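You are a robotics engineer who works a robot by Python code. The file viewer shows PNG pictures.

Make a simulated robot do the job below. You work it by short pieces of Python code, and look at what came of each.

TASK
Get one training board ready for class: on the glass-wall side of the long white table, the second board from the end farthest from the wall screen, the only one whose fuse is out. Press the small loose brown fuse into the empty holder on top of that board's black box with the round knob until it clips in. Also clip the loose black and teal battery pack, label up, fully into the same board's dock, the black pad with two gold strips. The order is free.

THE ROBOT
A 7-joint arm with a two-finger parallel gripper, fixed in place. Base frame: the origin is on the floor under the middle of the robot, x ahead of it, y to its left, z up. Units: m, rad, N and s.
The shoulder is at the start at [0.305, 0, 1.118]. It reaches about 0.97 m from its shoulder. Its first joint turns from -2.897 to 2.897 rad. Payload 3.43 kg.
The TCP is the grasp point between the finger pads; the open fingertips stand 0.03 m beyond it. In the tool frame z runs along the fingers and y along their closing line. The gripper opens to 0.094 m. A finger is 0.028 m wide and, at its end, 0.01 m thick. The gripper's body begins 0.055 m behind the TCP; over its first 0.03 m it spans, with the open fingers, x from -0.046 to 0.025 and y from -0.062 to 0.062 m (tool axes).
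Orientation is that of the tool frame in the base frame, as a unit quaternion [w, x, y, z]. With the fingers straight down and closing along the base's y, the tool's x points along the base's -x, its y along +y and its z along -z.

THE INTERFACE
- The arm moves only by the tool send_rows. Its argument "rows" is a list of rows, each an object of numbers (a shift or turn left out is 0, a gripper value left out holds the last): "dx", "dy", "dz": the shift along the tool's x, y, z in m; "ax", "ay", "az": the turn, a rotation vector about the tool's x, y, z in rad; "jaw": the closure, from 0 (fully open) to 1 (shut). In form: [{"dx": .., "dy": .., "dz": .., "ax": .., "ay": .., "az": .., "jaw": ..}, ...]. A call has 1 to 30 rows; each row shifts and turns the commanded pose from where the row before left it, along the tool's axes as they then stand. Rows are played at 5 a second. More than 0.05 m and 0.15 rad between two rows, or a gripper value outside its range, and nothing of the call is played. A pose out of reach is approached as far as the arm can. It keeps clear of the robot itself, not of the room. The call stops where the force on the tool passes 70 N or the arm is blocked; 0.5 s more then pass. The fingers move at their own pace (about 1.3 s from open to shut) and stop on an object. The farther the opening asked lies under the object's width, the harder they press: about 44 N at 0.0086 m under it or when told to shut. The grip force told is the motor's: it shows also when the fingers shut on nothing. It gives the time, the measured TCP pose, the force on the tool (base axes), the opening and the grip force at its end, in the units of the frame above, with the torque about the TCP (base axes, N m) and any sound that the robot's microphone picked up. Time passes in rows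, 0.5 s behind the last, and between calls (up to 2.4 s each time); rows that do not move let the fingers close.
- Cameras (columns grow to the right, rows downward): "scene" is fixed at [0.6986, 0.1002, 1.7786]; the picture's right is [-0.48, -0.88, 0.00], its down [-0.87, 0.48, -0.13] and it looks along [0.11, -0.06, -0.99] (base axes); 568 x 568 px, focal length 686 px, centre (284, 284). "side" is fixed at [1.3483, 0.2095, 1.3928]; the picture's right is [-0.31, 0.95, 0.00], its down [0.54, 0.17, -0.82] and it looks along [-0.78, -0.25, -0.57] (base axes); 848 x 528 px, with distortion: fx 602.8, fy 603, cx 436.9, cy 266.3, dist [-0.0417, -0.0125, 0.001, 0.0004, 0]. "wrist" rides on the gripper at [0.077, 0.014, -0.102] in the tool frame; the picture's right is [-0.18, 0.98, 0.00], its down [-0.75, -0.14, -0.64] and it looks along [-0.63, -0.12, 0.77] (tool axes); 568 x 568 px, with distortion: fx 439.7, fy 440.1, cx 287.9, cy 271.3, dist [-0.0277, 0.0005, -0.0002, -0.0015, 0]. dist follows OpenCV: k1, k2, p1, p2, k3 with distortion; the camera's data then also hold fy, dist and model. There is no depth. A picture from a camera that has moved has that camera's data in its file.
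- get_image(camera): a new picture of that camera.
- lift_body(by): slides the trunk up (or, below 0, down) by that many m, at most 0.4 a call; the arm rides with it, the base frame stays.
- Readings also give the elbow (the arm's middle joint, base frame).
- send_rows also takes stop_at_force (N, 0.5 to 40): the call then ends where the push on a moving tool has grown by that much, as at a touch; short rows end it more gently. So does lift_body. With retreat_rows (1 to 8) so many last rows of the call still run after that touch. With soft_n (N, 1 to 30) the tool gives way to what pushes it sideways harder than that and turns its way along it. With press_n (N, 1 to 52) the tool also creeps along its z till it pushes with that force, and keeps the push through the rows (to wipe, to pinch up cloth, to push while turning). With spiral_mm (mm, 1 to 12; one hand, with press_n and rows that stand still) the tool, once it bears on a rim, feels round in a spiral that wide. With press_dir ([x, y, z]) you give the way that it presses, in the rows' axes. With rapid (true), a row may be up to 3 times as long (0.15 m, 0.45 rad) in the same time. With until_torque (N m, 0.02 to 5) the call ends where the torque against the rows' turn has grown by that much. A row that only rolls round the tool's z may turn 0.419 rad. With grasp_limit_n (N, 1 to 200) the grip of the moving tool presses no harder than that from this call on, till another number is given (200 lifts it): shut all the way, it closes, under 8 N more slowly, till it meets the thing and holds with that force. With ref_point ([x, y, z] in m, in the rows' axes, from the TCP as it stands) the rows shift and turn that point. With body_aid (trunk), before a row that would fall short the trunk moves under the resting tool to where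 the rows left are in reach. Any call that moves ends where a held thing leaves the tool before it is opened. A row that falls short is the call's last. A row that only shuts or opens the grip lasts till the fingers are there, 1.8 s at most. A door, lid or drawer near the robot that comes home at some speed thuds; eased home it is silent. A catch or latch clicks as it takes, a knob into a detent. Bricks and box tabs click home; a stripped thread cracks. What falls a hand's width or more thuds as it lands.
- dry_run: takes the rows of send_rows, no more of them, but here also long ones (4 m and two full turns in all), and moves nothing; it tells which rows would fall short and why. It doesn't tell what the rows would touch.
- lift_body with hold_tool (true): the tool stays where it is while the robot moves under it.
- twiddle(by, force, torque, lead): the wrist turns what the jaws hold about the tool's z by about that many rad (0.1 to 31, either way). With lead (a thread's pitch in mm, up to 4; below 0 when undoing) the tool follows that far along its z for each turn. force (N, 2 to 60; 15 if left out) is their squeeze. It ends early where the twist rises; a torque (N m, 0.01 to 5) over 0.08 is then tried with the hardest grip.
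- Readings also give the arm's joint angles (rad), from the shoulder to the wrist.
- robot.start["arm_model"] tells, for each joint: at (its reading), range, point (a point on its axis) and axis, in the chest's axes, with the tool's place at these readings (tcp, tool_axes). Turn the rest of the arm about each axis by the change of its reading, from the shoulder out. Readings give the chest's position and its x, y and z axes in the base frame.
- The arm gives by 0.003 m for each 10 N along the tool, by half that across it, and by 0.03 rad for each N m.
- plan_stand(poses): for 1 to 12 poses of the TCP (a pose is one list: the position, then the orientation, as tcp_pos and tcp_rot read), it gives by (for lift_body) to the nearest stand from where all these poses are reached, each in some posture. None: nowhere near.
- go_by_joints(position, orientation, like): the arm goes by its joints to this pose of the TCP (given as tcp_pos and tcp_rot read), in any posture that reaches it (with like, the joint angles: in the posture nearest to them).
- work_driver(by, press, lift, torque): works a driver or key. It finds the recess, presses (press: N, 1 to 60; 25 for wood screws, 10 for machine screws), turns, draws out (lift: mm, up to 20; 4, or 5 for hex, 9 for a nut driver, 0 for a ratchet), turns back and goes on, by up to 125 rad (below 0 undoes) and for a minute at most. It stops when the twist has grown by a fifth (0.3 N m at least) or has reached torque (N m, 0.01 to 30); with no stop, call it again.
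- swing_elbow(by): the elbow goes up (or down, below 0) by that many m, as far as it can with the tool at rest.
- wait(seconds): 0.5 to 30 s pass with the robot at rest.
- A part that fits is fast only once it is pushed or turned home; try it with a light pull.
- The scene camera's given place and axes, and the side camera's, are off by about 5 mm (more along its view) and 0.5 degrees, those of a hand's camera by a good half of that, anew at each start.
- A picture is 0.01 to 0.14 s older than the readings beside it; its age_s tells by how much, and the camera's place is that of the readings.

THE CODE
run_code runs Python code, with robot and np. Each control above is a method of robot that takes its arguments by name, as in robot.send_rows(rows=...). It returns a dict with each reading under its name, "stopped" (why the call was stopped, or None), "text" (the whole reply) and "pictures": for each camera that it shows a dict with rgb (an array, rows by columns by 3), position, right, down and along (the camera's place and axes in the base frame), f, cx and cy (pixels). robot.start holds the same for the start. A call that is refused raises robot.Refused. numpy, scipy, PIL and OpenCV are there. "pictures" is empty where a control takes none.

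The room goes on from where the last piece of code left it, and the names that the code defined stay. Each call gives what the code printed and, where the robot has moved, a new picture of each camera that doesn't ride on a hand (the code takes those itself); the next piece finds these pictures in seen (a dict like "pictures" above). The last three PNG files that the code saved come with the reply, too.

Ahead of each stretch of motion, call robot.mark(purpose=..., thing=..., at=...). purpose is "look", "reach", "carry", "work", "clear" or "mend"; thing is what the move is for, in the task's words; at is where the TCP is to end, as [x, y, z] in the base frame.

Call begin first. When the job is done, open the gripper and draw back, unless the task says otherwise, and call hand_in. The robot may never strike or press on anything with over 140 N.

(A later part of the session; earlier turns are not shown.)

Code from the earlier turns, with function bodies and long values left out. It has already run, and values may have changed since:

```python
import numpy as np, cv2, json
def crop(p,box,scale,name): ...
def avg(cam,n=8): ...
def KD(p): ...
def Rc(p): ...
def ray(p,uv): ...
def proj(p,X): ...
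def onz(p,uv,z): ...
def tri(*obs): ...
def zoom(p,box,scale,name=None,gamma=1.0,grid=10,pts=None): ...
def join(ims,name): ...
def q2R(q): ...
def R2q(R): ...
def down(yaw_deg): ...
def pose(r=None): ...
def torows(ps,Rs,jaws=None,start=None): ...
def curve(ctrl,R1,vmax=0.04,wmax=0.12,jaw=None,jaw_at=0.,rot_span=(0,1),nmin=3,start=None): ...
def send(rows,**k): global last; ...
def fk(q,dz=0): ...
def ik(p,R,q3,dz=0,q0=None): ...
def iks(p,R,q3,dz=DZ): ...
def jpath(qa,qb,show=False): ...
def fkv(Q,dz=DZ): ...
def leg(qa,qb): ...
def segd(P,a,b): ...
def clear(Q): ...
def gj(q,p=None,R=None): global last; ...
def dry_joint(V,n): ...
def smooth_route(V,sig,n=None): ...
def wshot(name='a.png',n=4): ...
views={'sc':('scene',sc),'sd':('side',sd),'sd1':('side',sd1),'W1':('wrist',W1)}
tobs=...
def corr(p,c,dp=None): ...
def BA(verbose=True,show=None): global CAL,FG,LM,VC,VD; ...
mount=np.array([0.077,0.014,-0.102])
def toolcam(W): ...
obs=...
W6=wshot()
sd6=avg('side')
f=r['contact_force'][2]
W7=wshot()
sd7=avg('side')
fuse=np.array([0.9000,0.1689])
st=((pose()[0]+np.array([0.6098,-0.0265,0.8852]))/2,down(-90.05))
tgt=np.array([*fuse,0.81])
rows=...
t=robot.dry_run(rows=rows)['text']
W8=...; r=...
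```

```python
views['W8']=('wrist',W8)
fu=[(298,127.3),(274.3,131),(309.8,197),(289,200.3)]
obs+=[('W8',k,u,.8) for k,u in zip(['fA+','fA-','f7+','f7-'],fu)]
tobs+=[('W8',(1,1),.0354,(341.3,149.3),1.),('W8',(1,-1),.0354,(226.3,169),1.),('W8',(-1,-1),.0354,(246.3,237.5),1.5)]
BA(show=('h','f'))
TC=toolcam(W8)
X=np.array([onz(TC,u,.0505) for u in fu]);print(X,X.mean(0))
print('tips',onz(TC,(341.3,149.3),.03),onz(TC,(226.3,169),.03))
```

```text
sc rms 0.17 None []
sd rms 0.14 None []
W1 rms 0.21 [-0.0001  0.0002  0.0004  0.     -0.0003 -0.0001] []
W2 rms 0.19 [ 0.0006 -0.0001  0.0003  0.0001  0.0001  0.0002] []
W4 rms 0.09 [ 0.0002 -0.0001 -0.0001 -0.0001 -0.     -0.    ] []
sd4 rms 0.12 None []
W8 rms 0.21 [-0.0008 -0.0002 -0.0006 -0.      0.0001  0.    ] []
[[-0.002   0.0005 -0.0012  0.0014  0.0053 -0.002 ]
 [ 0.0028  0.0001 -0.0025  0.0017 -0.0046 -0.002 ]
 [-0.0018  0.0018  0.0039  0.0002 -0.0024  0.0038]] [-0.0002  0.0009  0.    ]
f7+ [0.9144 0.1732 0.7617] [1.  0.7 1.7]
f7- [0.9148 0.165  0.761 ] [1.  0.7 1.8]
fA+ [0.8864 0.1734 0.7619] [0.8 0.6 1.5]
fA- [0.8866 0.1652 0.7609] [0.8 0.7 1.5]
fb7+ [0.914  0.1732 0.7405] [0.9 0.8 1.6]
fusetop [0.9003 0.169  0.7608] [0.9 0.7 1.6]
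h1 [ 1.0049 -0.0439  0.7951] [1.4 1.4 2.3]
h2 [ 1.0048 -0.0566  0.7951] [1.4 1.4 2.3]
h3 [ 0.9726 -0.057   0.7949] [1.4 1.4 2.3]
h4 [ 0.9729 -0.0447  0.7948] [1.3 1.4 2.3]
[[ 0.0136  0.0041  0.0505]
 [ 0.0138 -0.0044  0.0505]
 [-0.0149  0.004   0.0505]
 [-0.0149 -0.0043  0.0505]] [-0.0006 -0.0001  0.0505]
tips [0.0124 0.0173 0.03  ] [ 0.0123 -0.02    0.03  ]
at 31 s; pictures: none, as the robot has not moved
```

```python
robot.mark(purpose='reach',thing='small brown fuse',at=[0.9005,0.1700,0.776])
r=send([{'dx':-.0002,'dy':.0006,'dz':.008,'jaw':.72},{'dy':.0006,'dz':.012},{'dz':.009},{'dz':.005},{'jaw':1.0}],grasp_limit_n=35)
W9=wshot(); sd9=avg('side');sd9['pose']=pose()
print(W9['position']-pose()[1].apply(mount))
join([zoom(W9,(210,110,380,280),5,gamma=.7),zoom(sd9,(475,448,555,528),10,gamma=.7)],'a.png')
```

```text
time: 33.3
tcp_pos: [0.9021, 0.1698, 0.7759]
tcp_rot: [0.0, 0.003, 1.0, 0.002]
contact_force: [0.0, -0.7, -1.2]
moment: [0.05, 0.0, 0.0]
grip_width: 0.008
gripper_force: 35.2
joint angles: [0.269, 1.173, -1.834, 1.065, -1.817, 1.155, -2.236]
elbow: [0.6667, -0.0597, 1.1322]
joints allow a turn about the tool's z of: [5.585, -0.698]
trunk travel left (down, up): [-0.414, 0.076]
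chest position: [0.3081, 0.0012, 1.298]
chest axes: [[1.0, 0.0, -0.0017], [0.0, 1.0, -0.0002], [0.0017, 0.0002, 1.0]]
[0.9019 0.1721 0.7749]
at 33 s; pictures: scene, side, a.png
```

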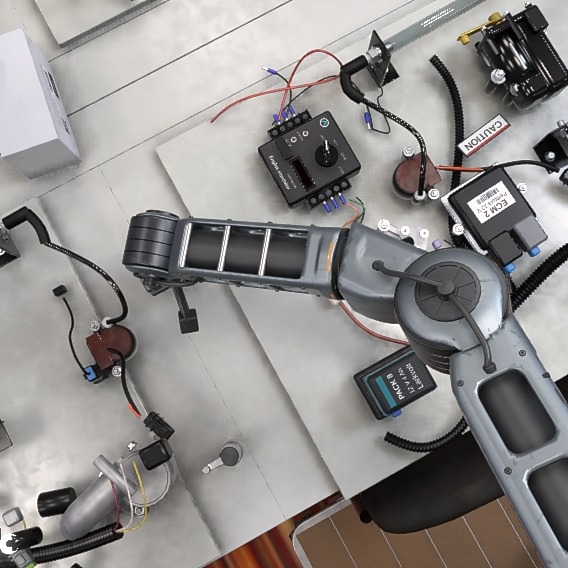

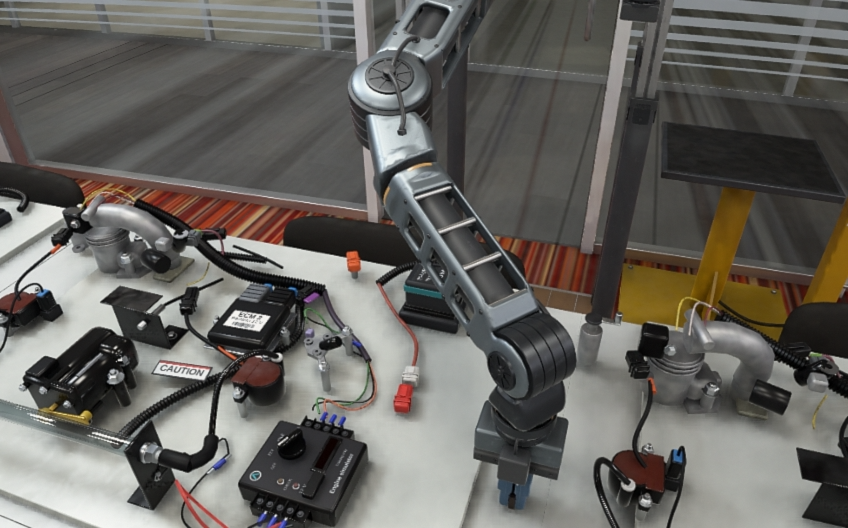

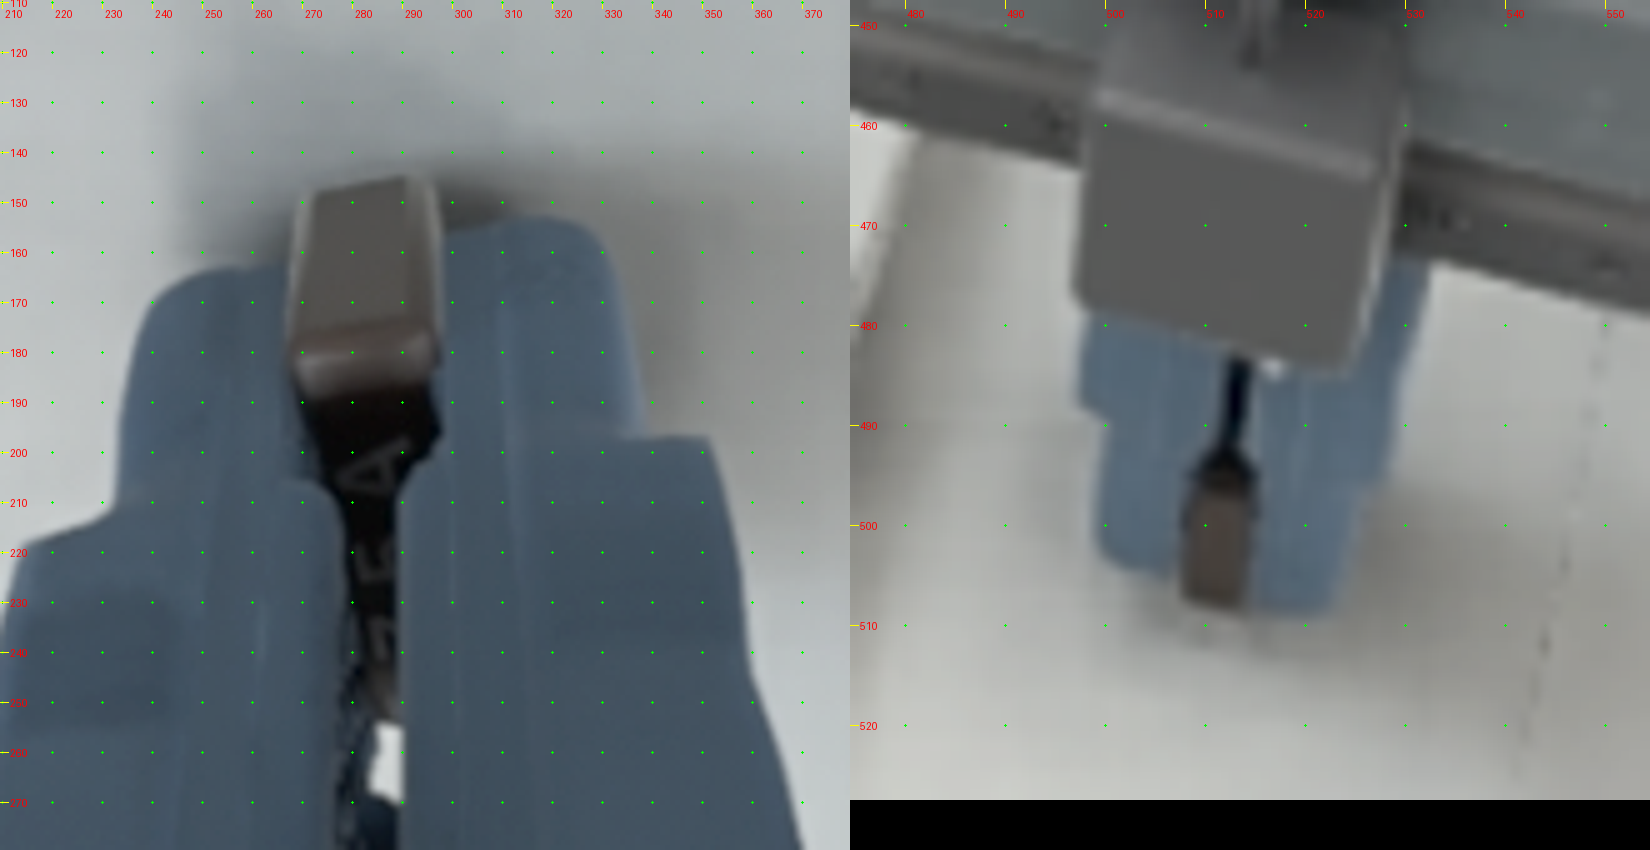

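```python
print('fuse bottom',onz(TC,(270,148.3),.0355),onz(TC,(295.5,144),.0355))
st=(np.array([0.9016,0.1703,0.7757]),down(-0.25))
tgt=np.array([0.9898,-0.0491,0.853])
rows,ps=curve([[0.9016,0.1703,0.88],[0.915,0.14,0.89],[tgt[0],tgt[1],0.915],tgt],down(0.1),vmax=0.038,start=st)
t=robot.dry_run(rows=rows)['text'];print(ps,t)
if t.startswith('every'):
    robot.mark(purpose='carry',thing='small brown fuse',at=[float(v) for v in tgt])
    r=send(rows)
    W10=wshot(); sd10=avg('side');sd10['pose']=pose()
    print(W10['position']-pose()[1].apply(mount))
    keys=['h1','h2','h3','h4','led1','led2','logo','scrB1','scrB5'];pp=proj(corr(W10,CAL[2]),[LM[k] for k in keys]);print(pp)
    join([zoom(W10,(200,60,380,240),5.5,gamma=.55,pts=pp),zoom(sd10,(270,420,360,515),10,gamma=.6)],'b.png')
```

```text
fuse bottom [ 0.0143 -0.0053  0.0355] [0.0142 0.0031 0.0355]
[[ 0.9017  0.1701  0.7872]
 [ 0.9023  0.1687  0.8069]
 [ 0.9048  0.1628  0.8326]
 [ 0.9117  0.146   0.8581]
 [ 0.923   0.1182  0.8756]
 [ 0.9362  0.0855  0.8853]
 [ 0.9497  0.0517  0.8896]
 [ 0.9626  0.0193  0.8897]
 [ 0.9742 -0.0098  0.8857]
 [ 0.9834 -0.033   0.8771]
 [ 0.9888 -0.0465  0.864 ]
 [ 0.9898 -0.0491  0.853 ]] every row is in reach
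time: 36.1
tcp_pos: [0.9901, -0.0498, 0.8532]
tcp_rot: [0.001, -0.002, 1.0, -0.002]
contact_force: [-0.7, -0.3, -0.4]
moment: [0.01, 0.0, 0.01]
grip_width: 0.008
gripper_force: 35.1
joint angles: [0.483, 1.292, -1.77, 0.845, -1.66, 1.239, -2.74]
elbow: [0.6639, -0.1435, 1.1796]
joints allow a turn about the tool's z of: [5.76, -0.175]
trunk travel left (down, up): [-0.414, 0.076]
chest position: [0.3083, -0.0008, 1.2973]
chest axes: [[1.0, -0.0002, -0.0018], [0.0002, 1.0, 0.0001], [0.0018, -0.0001, 1.0]]
[ 0.9896 -0.0483  0.8517]
[[ 311.3873  189.6388]
 [ 280.4678  194.3117]
 [ 262.6132  117.3581]
 [ 296.407   112.0234]
 [ 194.3512  180.3865]
 [ 242.734   173.2305]
 [ 121.8274  193.1986]
 [ 227.818  -146.6603]
 [  57.7324 -104.0184]]
at 36 s; pictures: scene, side, a.png, b.png
```

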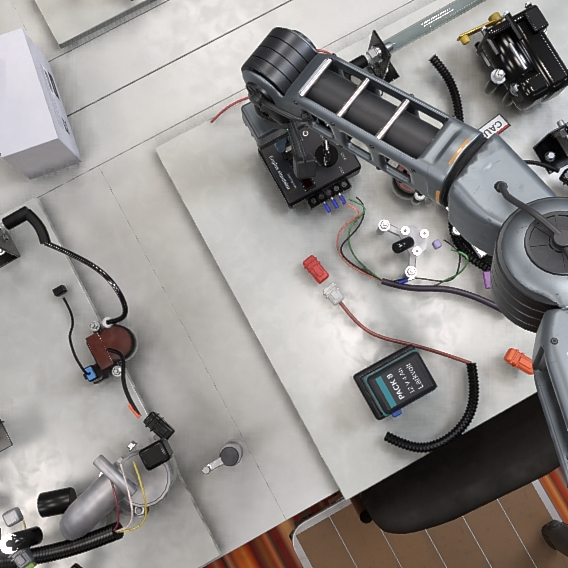

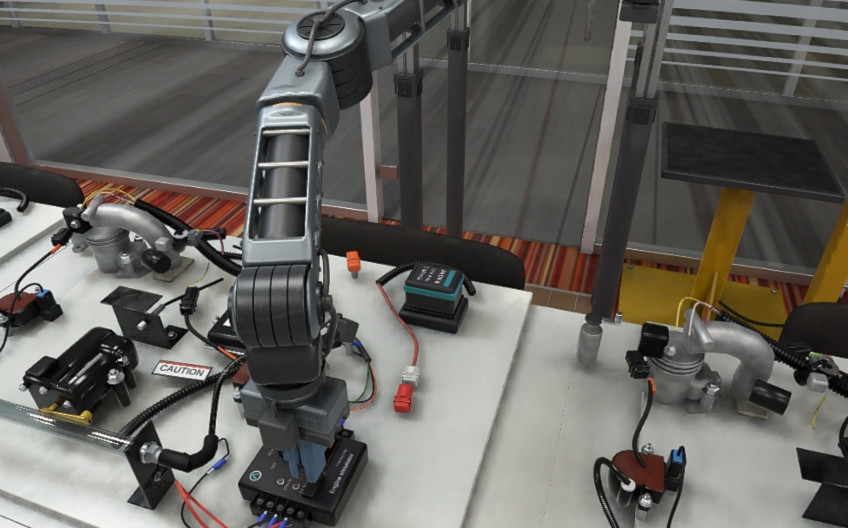

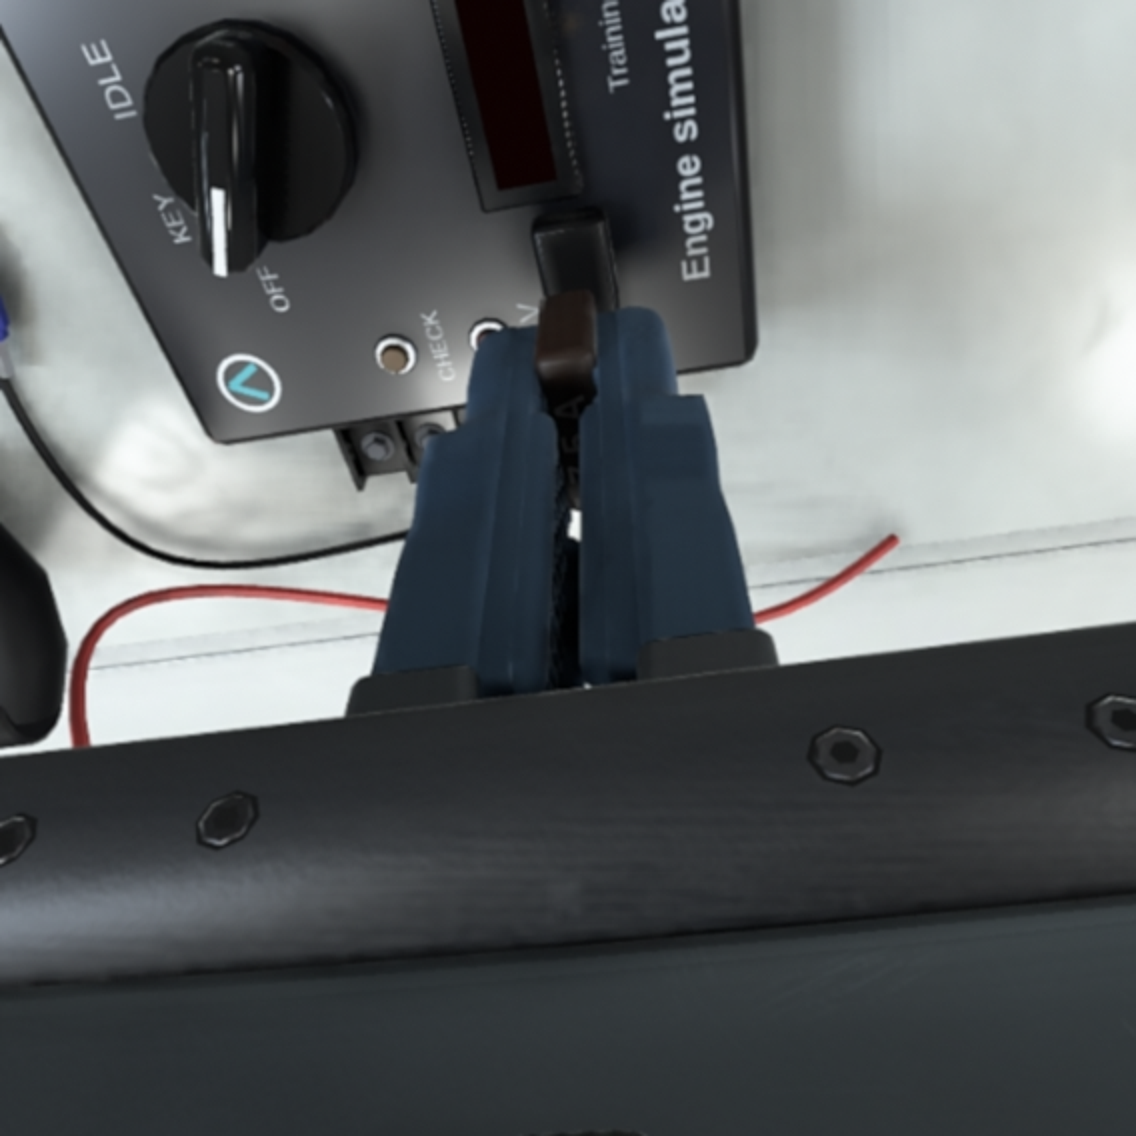

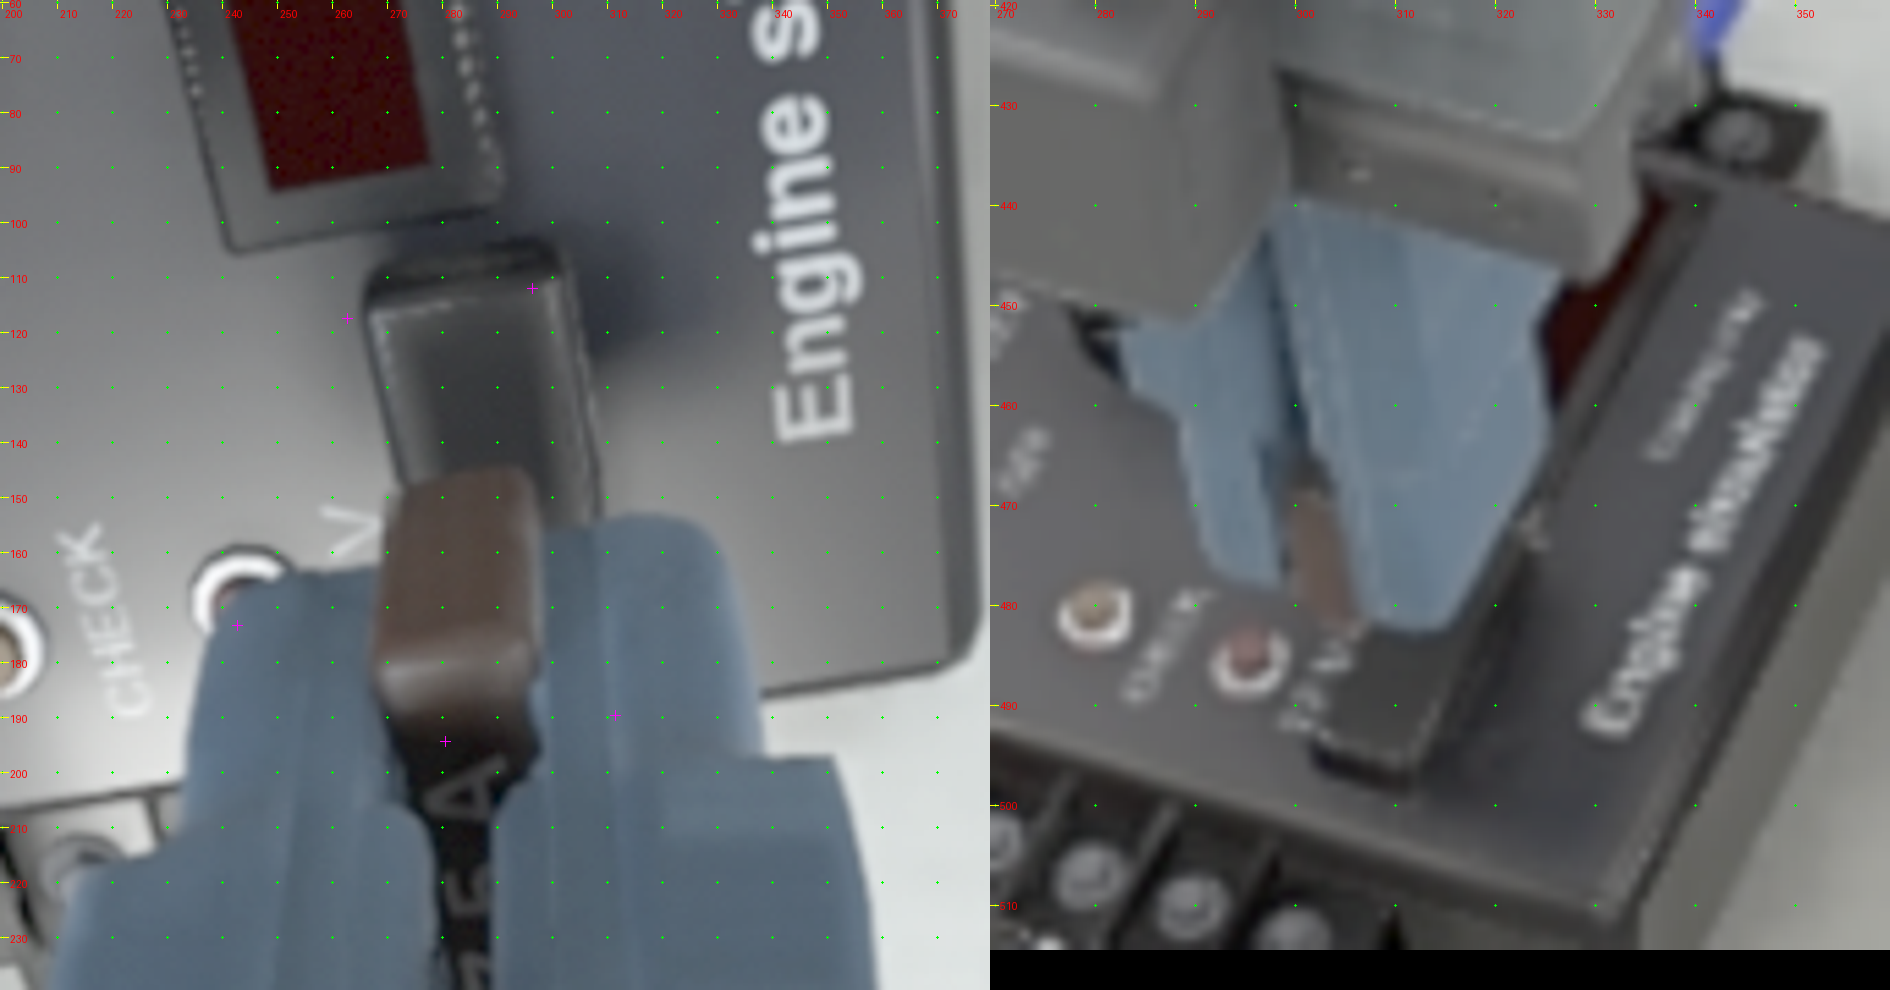

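```python
views['W10']=('wrist',W10)
obs+=[('W10','h3',(265.5,114),1.),('W10','h4',(301.8,108.3),1.),('W10','led1',(197.3,177.8),.8),('W10','logo',(124.3,191),.6),('W10','scrA5',(188.2,222.3),1.)]
BA(show=('h','l'))
TC=toolcam(W10)
zt=(W10['position']-pose()[1].apply(mount)+VD['W10'][:3])[2]-np.mean([LM['h%d'%i][2] for i in (1,2,3,4)]);print(zt)
print('holder',[onz(TC,u,zt) for u in ((265.5,114),(301.8,108.3),(272.3,148),(307.8,152))])
print('fuse bottom',onz(TC,(270,148.3),.0355),onz(TC,(295.5,144),.0355))
```

```text
sc rms 0.17 None []
sd rms 0.16 None []
W1 rms 0.21 [-0.0003  0.0002  0.0003  0.0001 -0.0002 -0.0001] []
W2 rms 0.19 [ 0.0005 -0.0001  0.0004  0.0001  0.0001  0.0002] []
W4 rms 0.09 [ 0.0004  0.0002 -0.0002 -0.     -0.0001 -0.    ] []
sd4 rms 0.11 None []
W8 rms 0.2 [-0.0009 -0.0001 -0.0007 -0.      0.0002  0.    ] []
W10 rms 0.18 [ 0.0004 -0.0006  0.0002 -0.0001 -0.0001  0.    ] []
[[-0.0022  0.0002  0.0009  0.0021  0.0054 -0.0017]
 [ 0.0033  0.0007 -0.0007  0.001  -0.0047 -0.0014]
 [-0.0019  0.0019  0.004  -0.     -0.0025  0.004 ]] [-0.0002  0.0008 -0.    ]
h1 [ 1.0041 -0.0431  0.7954] [1.2 1.2 2.2]
h2 [ 1.0041 -0.0557  0.7954] [1.2 1.2 2.2]
h3 [ 0.972  -0.0563  0.7951] [0.9 0.8 1.8]
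h4 [ 0.9722 -0.0433  0.7953] [0.9 0.8 1.7]
led1 [ 0.9939 -0.0894  0.7916] [0.9 0.9 1.5]
led2 [ 0.9941 -0.0693  0.7916] [0.9 0.9 1.6]
logo [ 0.9953 -0.1223  0.7895] [0.9 1.  1.5]
0.05659345479153144
holder [array([ 0.0181, -0.0069,  0.0566]), array([0.0178, 0.0063, 0.0566]), array([ 0.005 , -0.0071,  0.0566]), array([0.001 , 0.0058, 0.0566])]
fuse bottom [ 0.0142 -0.0054  0.0355] [0.0142 0.0031 0.0355]
at 36 s; pictures: none, as the robot has not moved
```

```python
robot.mark(purpose='carry',thing='small brown fuse',at=[0.9882,-0.0484,0.831])
rows=[{'dx':.001,'dy':.0004,'dz':.008},{'dx':.0007,'dy':.0003,'dz':.007},{'dz':.003}]+[{'dz':.0015}]*7
r=send(rows,stop_at_force=3)
W11=wshot(); sd11=avg('side')
print(W11['position']-pose()[1].apply(mount))
join([zoom(W11,(230,100,340,210),9,gamma=.55),zoom(sd11,(280,440,350,515),12,gamma=.6)],'a.png')
```

```text
time: 38.2
tcp_pos: [0.9909, -0.0497, 0.8329]
tcp_rot: [0.001, -0.001, 1.0, -0.002]
contact_force: [1.8, -2.7, -1.5]
moment: [-0.01, 0.02, 0.01]
grip_width: 0.008
gripper_force: 34.9
joint angles: [0.461, 1.264, -1.773, 0.792, -1.663, 1.213, -2.765]
elbow: [0.6617, -0.1359, 1.1681]
joints allow a turn about the tool's z of: [5.76, -0.175]
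trunk travel left (down, up): [-0.413, 0.077]
chest position: [0.3084, -0.0009, 1.2972]
chest axes: [[1.0, 0.0, -0.0018], [0.0, 1.0, 0.0002], [0.0018, -0.0002, 1.0]]
heard: snap
stopped in row 7: the force on the tool changed by as much as was asked; the commanded pose now lies on the row's line, as far along as the tool got
[ 0.9899 -0.0478  0.8327]
at 38 s; pictures: scene, side, a.png
```

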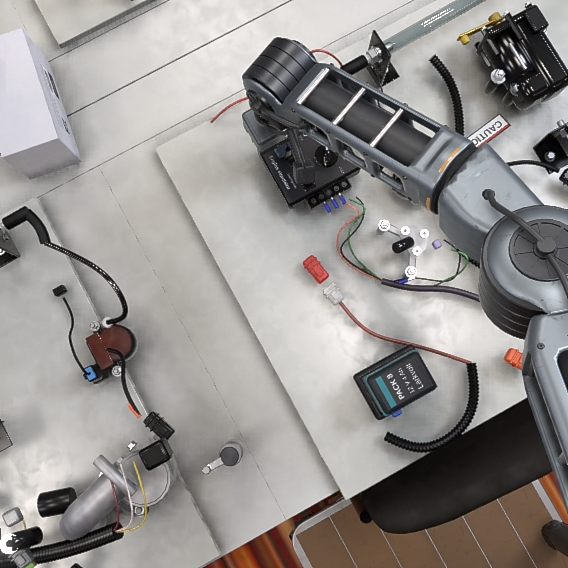

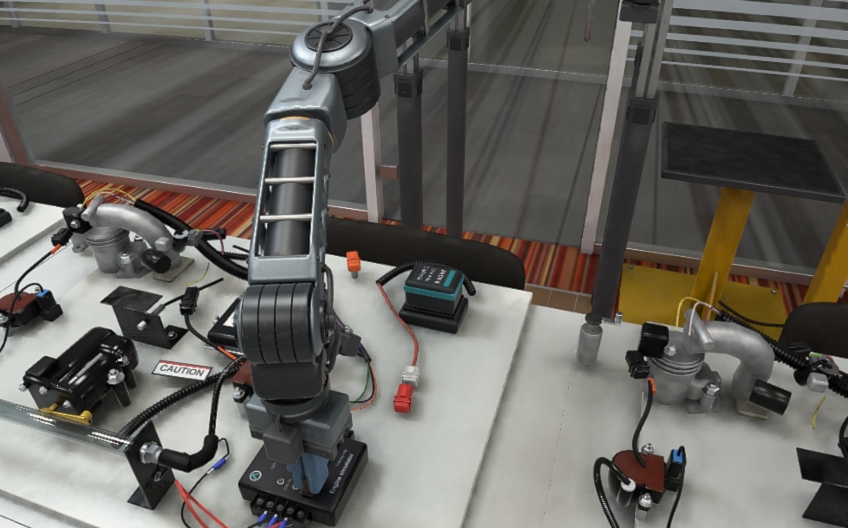

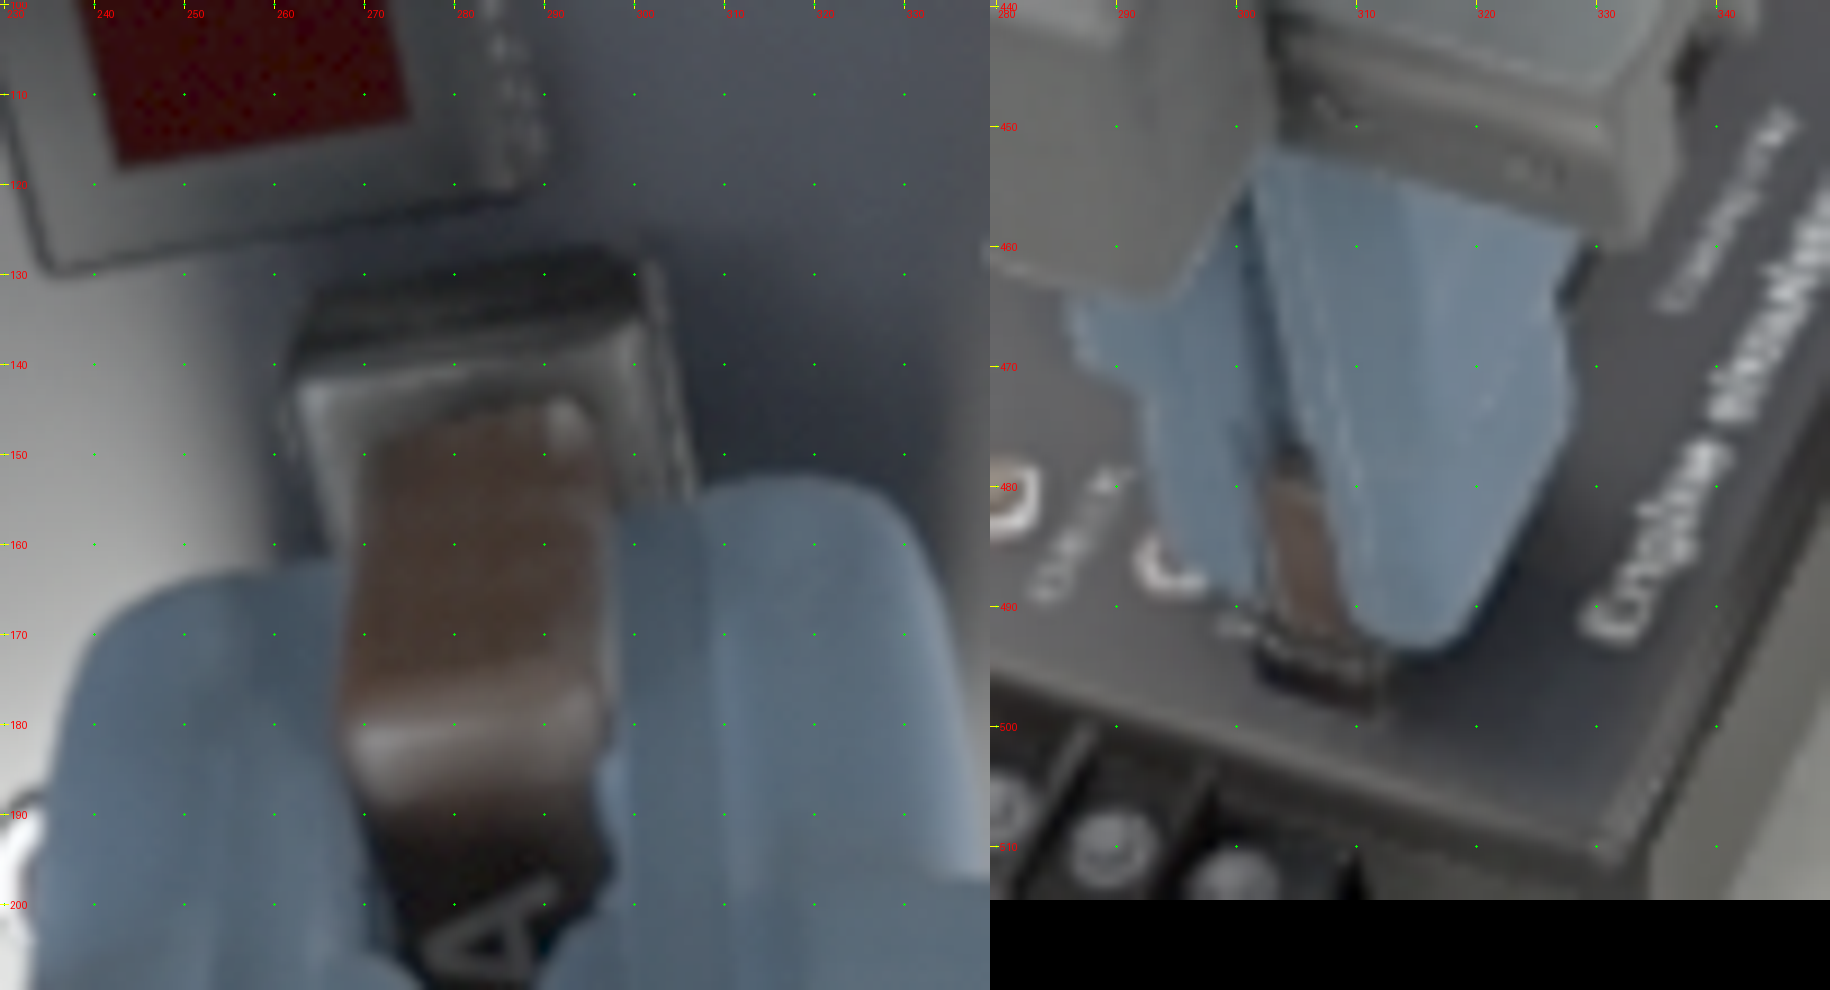

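```python
robot.mark(purpose='work',thing='small brown fuse',at=[0.9895,-0.0487,0.832])
r=send([{}]*6,press_n=15)
f=r['contact_force'][2]
d=float(np.clip((f+4.5)*0.00033,0.001,0.0065))
r=send([{'dz':-d/3}]*3+[{}]*4)
W12=wshot(); sd12=avg('side')
join([zoom(W12,(230,100,340,210),9,gamma=.55),zoom(sd12,(280,440,350,515),12,gamma=.6)],'a.png')
```

```text
time: 39.5
tcp_pos: [0.9909, -0.0497, 0.8329]
tcp_rot: [0.0, -0.001, 1.0, -0.002]
contact_force: [-2.3, -1.6, 13.7]
mean force: [-2.04, -2.39, 14.19]
moment: [0.02, 0.13, 0.01]
grip_width: 0.008
gripper_force: 35.0
joint angles: [0.456, 1.262, -1.772, 0.782, -1.66, 1.213, -2.77]
elbow: [0.6621, -0.1334, 1.1672]
joints allow a turn about the tool's z of: [5.76, -0.175]
trunk travel left (down, up): [-0.413, 0.077]
chest position: [0.3073, 0.0009, 1.297]
chest axes: [[1.0, 0.0, -0.0013], [0.0, 1.0, 0.0002], [0.0013, -0.0002, 1.0]]
time: 41.0
tcp_pos: [0.9908, -0.0497, 0.8329]
tcp_rot: [0.001, -0.001, 1.0, -0.002]
contact_force: [3.6, -1.9, -1.3]
mean force: [3.51, -2.37, -0.67]
moment: [0.01, 0.04, 0.0]
grip_width: 0.008
gripper_force: 34.8
joint angles: [0.463, 1.264, -1.775, 0.796, -1.663, 1.211, -2.761]
elbow: [0.6604, -0.1362, 1.1681]
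joints allow a turn about the tool's z of: [5.76, -0.175]
trunk travel left (down, up): [-0.413, 0.077]
chest position: [0.3072, 0.0004, 1.297]
chest axes: [[1.0, 0.0, -0.0019], [0.0, 1.0, 0.0002], [0.0019, -0.0002, 1.0]]
at 41 s; pictures: scene, side, a.png
```

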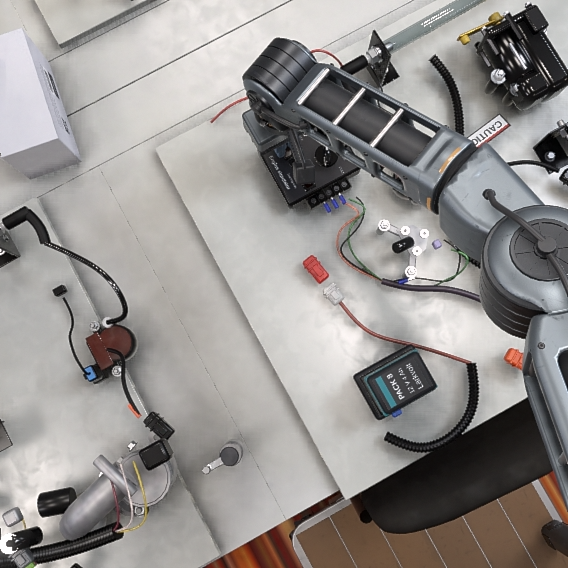

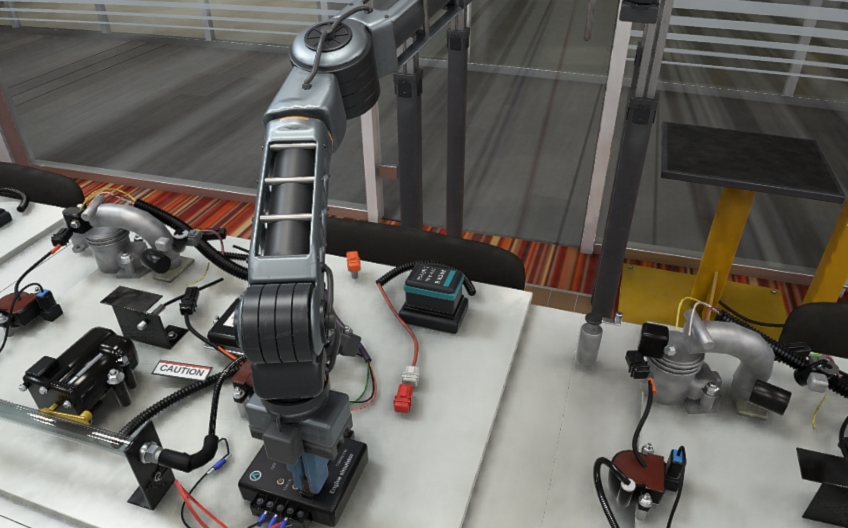

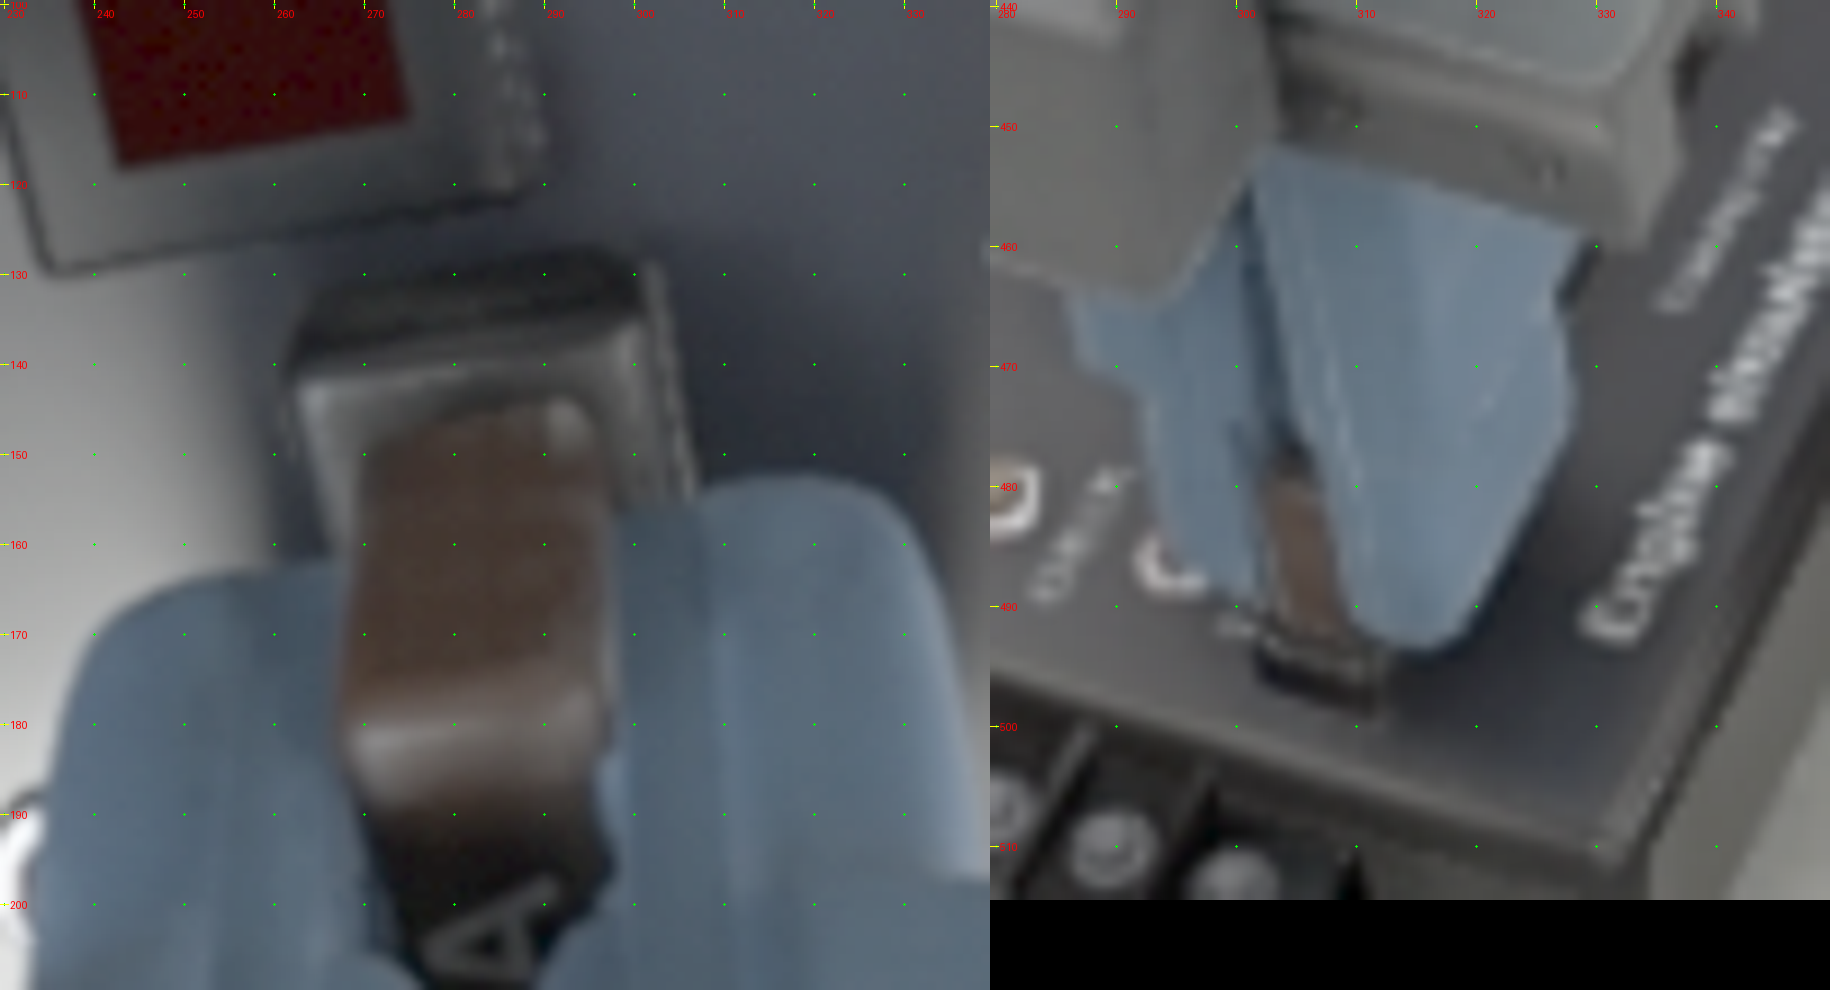

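```python
r=send([{'dz':-.0007}]*2+[{}]*4)
W13=wshot(); sd13=avg('side')
join([zoom(W13,(230,100,340,210),9,gamma=.55),zoom(sd13,(280,440,350,515),12,gamma=.6)],'a.png')
```

```text
time: 42.3
tcp_pos: [0.9908, -0.0497, 0.8329]
tcp_rot: [0.002, -0.001, 1.0, -0.003]
contact_force: [5.1, -2.9, -3.6]
mean force: [4.68, -2.6, -3.18]
moment: [0.03, -0.01, 0.02]
grip_width: 0.008
gripper_force: 34.7
joint angles: [0.463, 1.264, -1.775, 0.798, -1.663, 1.211, -2.759]
elbow: [0.6654, -0.1383, 1.1707]
joints allow a turn about the tool's z of: [5.76, -0.175]
trunk travel left (down, up): [-0.413, 0.077]
chest position: [0.3073, 0.0004, 1.297]
chest axes: [[1.0, 0.0, -0.002], [0.0, 1.0, 0.0002], [0.002, -0.0002, 1.0]]
at 42 s; pictures: scene, side, a.png
```

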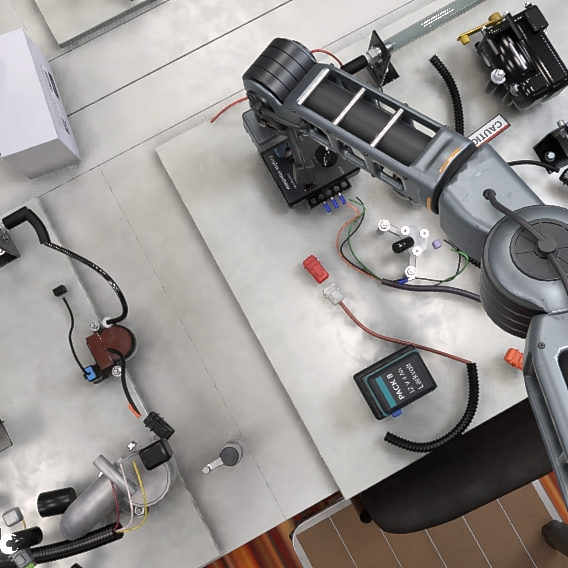

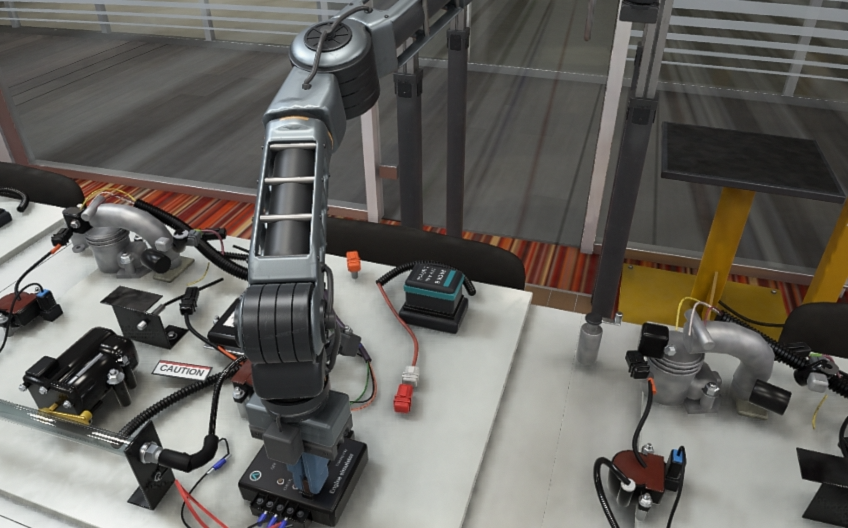

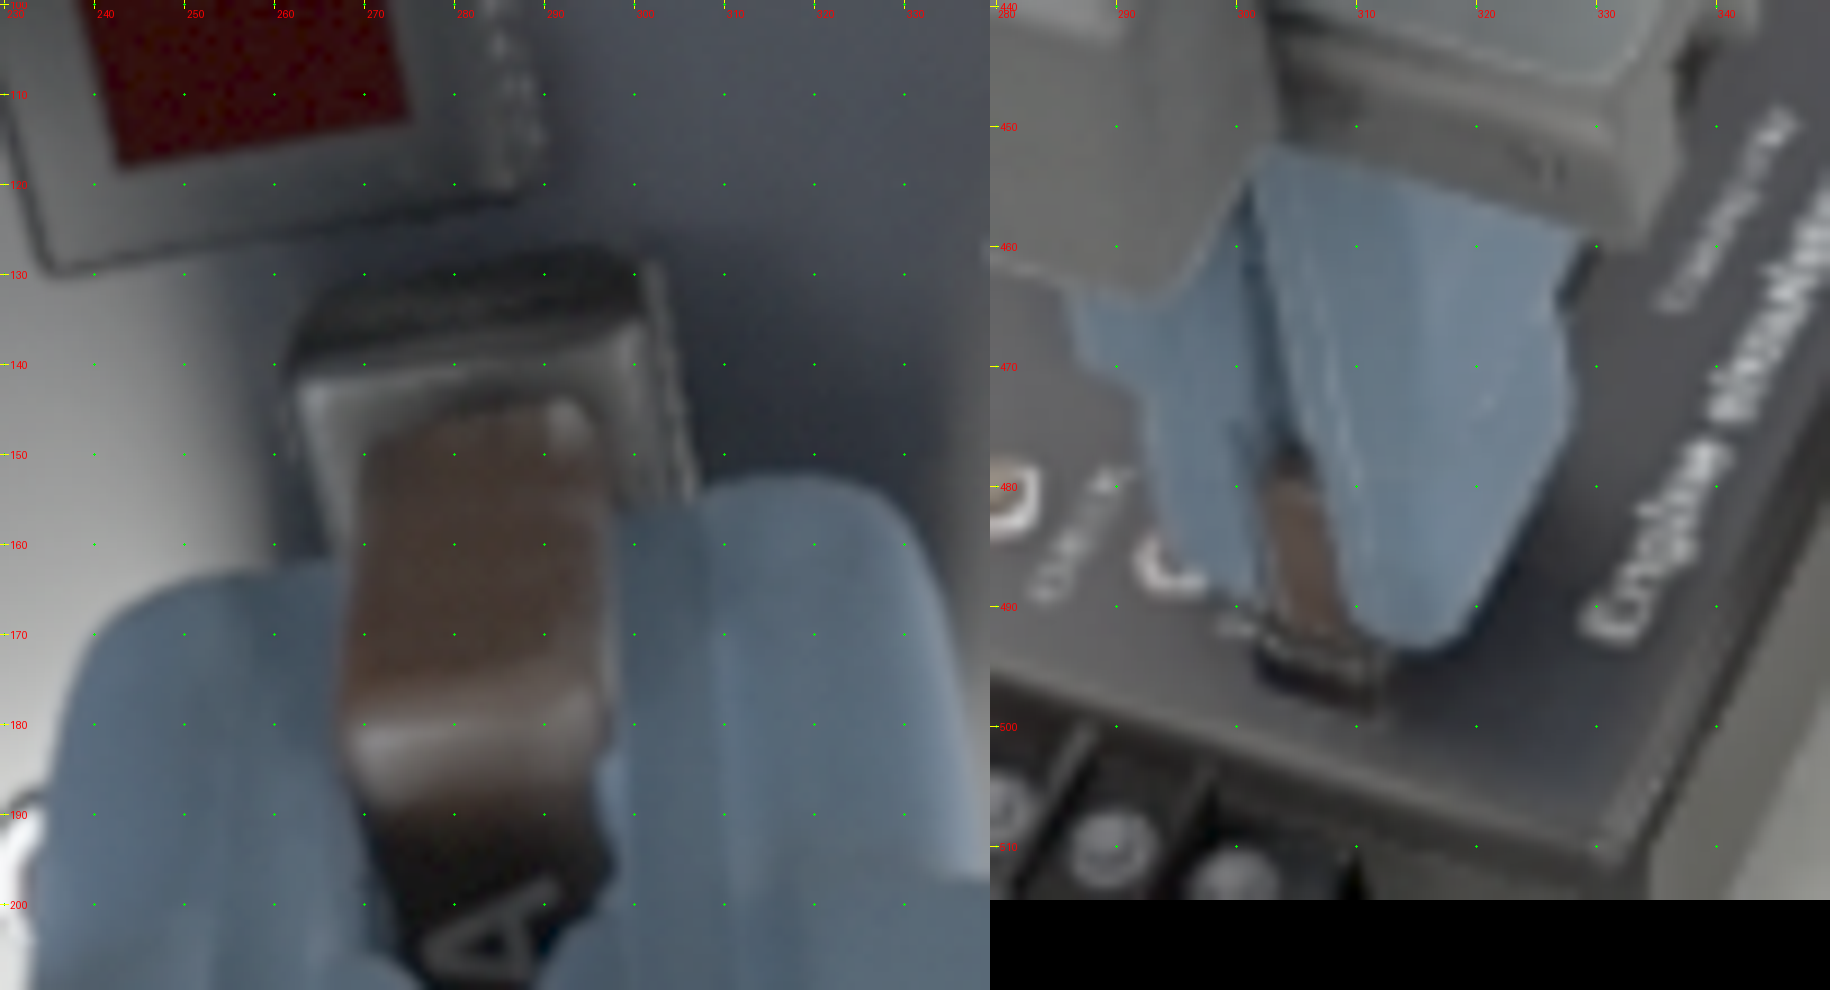

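```python
p,R=pose()
tgt=np.array([0.92,-0.05,0.99])
rows,ps=curve([[p[0],p[1],0.90],[p[0],p[1],0.96],tgt],R,vmax=0.035,jaw=0.0,jaw_at=.35)
rows=[{'dz':.001,'jaw':.76},{'jaw':.76}]+rows
t=robot.dry_run(rows=rows)['text'];print(ps,t)
if t.startswith('every'):
    robot.mark(purpose='clear',thing='small brown fuse',at=[float(v) for v in tgt])
    r=send(rows)
    W14=wshot(); sdE=avg('side'); scE=avg('scene')
    join([zoom(sdE,(232,408,375,528),6,gamma=.6,grid=0),zoom(sdE,(385,250,485,345),7,gamma=.6,grid=0)],'b.png')
```

```text
[[ 0.9908 -0.0497  0.8447]
 [ 0.9905 -0.0497  0.8663]
 [ 0.9885 -0.0497  0.8944]
 [ 0.9821 -0.0497  0.9251]
 [ 0.9683 -0.0498  0.9531]
 [ 0.9489 -0.0499  0.9734]
 [ 0.9307 -0.05    0.985 ]
 [ 0.92   -0.05    0.99  ]] every row is in reach
time: 45.6
tcp_pos: [0.9188, -0.0511, 0.9916]
tcp_rot: [0.002, -0.001, 1.0, 0.002]
contact_force: [-0.2, -0.1, 0.6]
moment: [0.0, 0.04, 0.01]
grip_width: 0.0937
gripper_force: 0.1
joint angles: [0.759, 1.504, -1.747, 1.45, -1.616, 1.382, -2.442]
elbow: [0.6223, -0.2483, 1.2627]
joints allow a turn about the tool's z of: [5.411, -0.524]
trunk travel left (down, up): [-0.413, 0.077]
chest position: [0.3069, 0.0004, 1.2971]
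chest axes: [[1.0, 0.0, -0.0017], [0.0, 1.0, 0.0003], [0.0017, -0.0003, 1.0]]
at 46 s; pictures: scene, side, a.png, b.png
```

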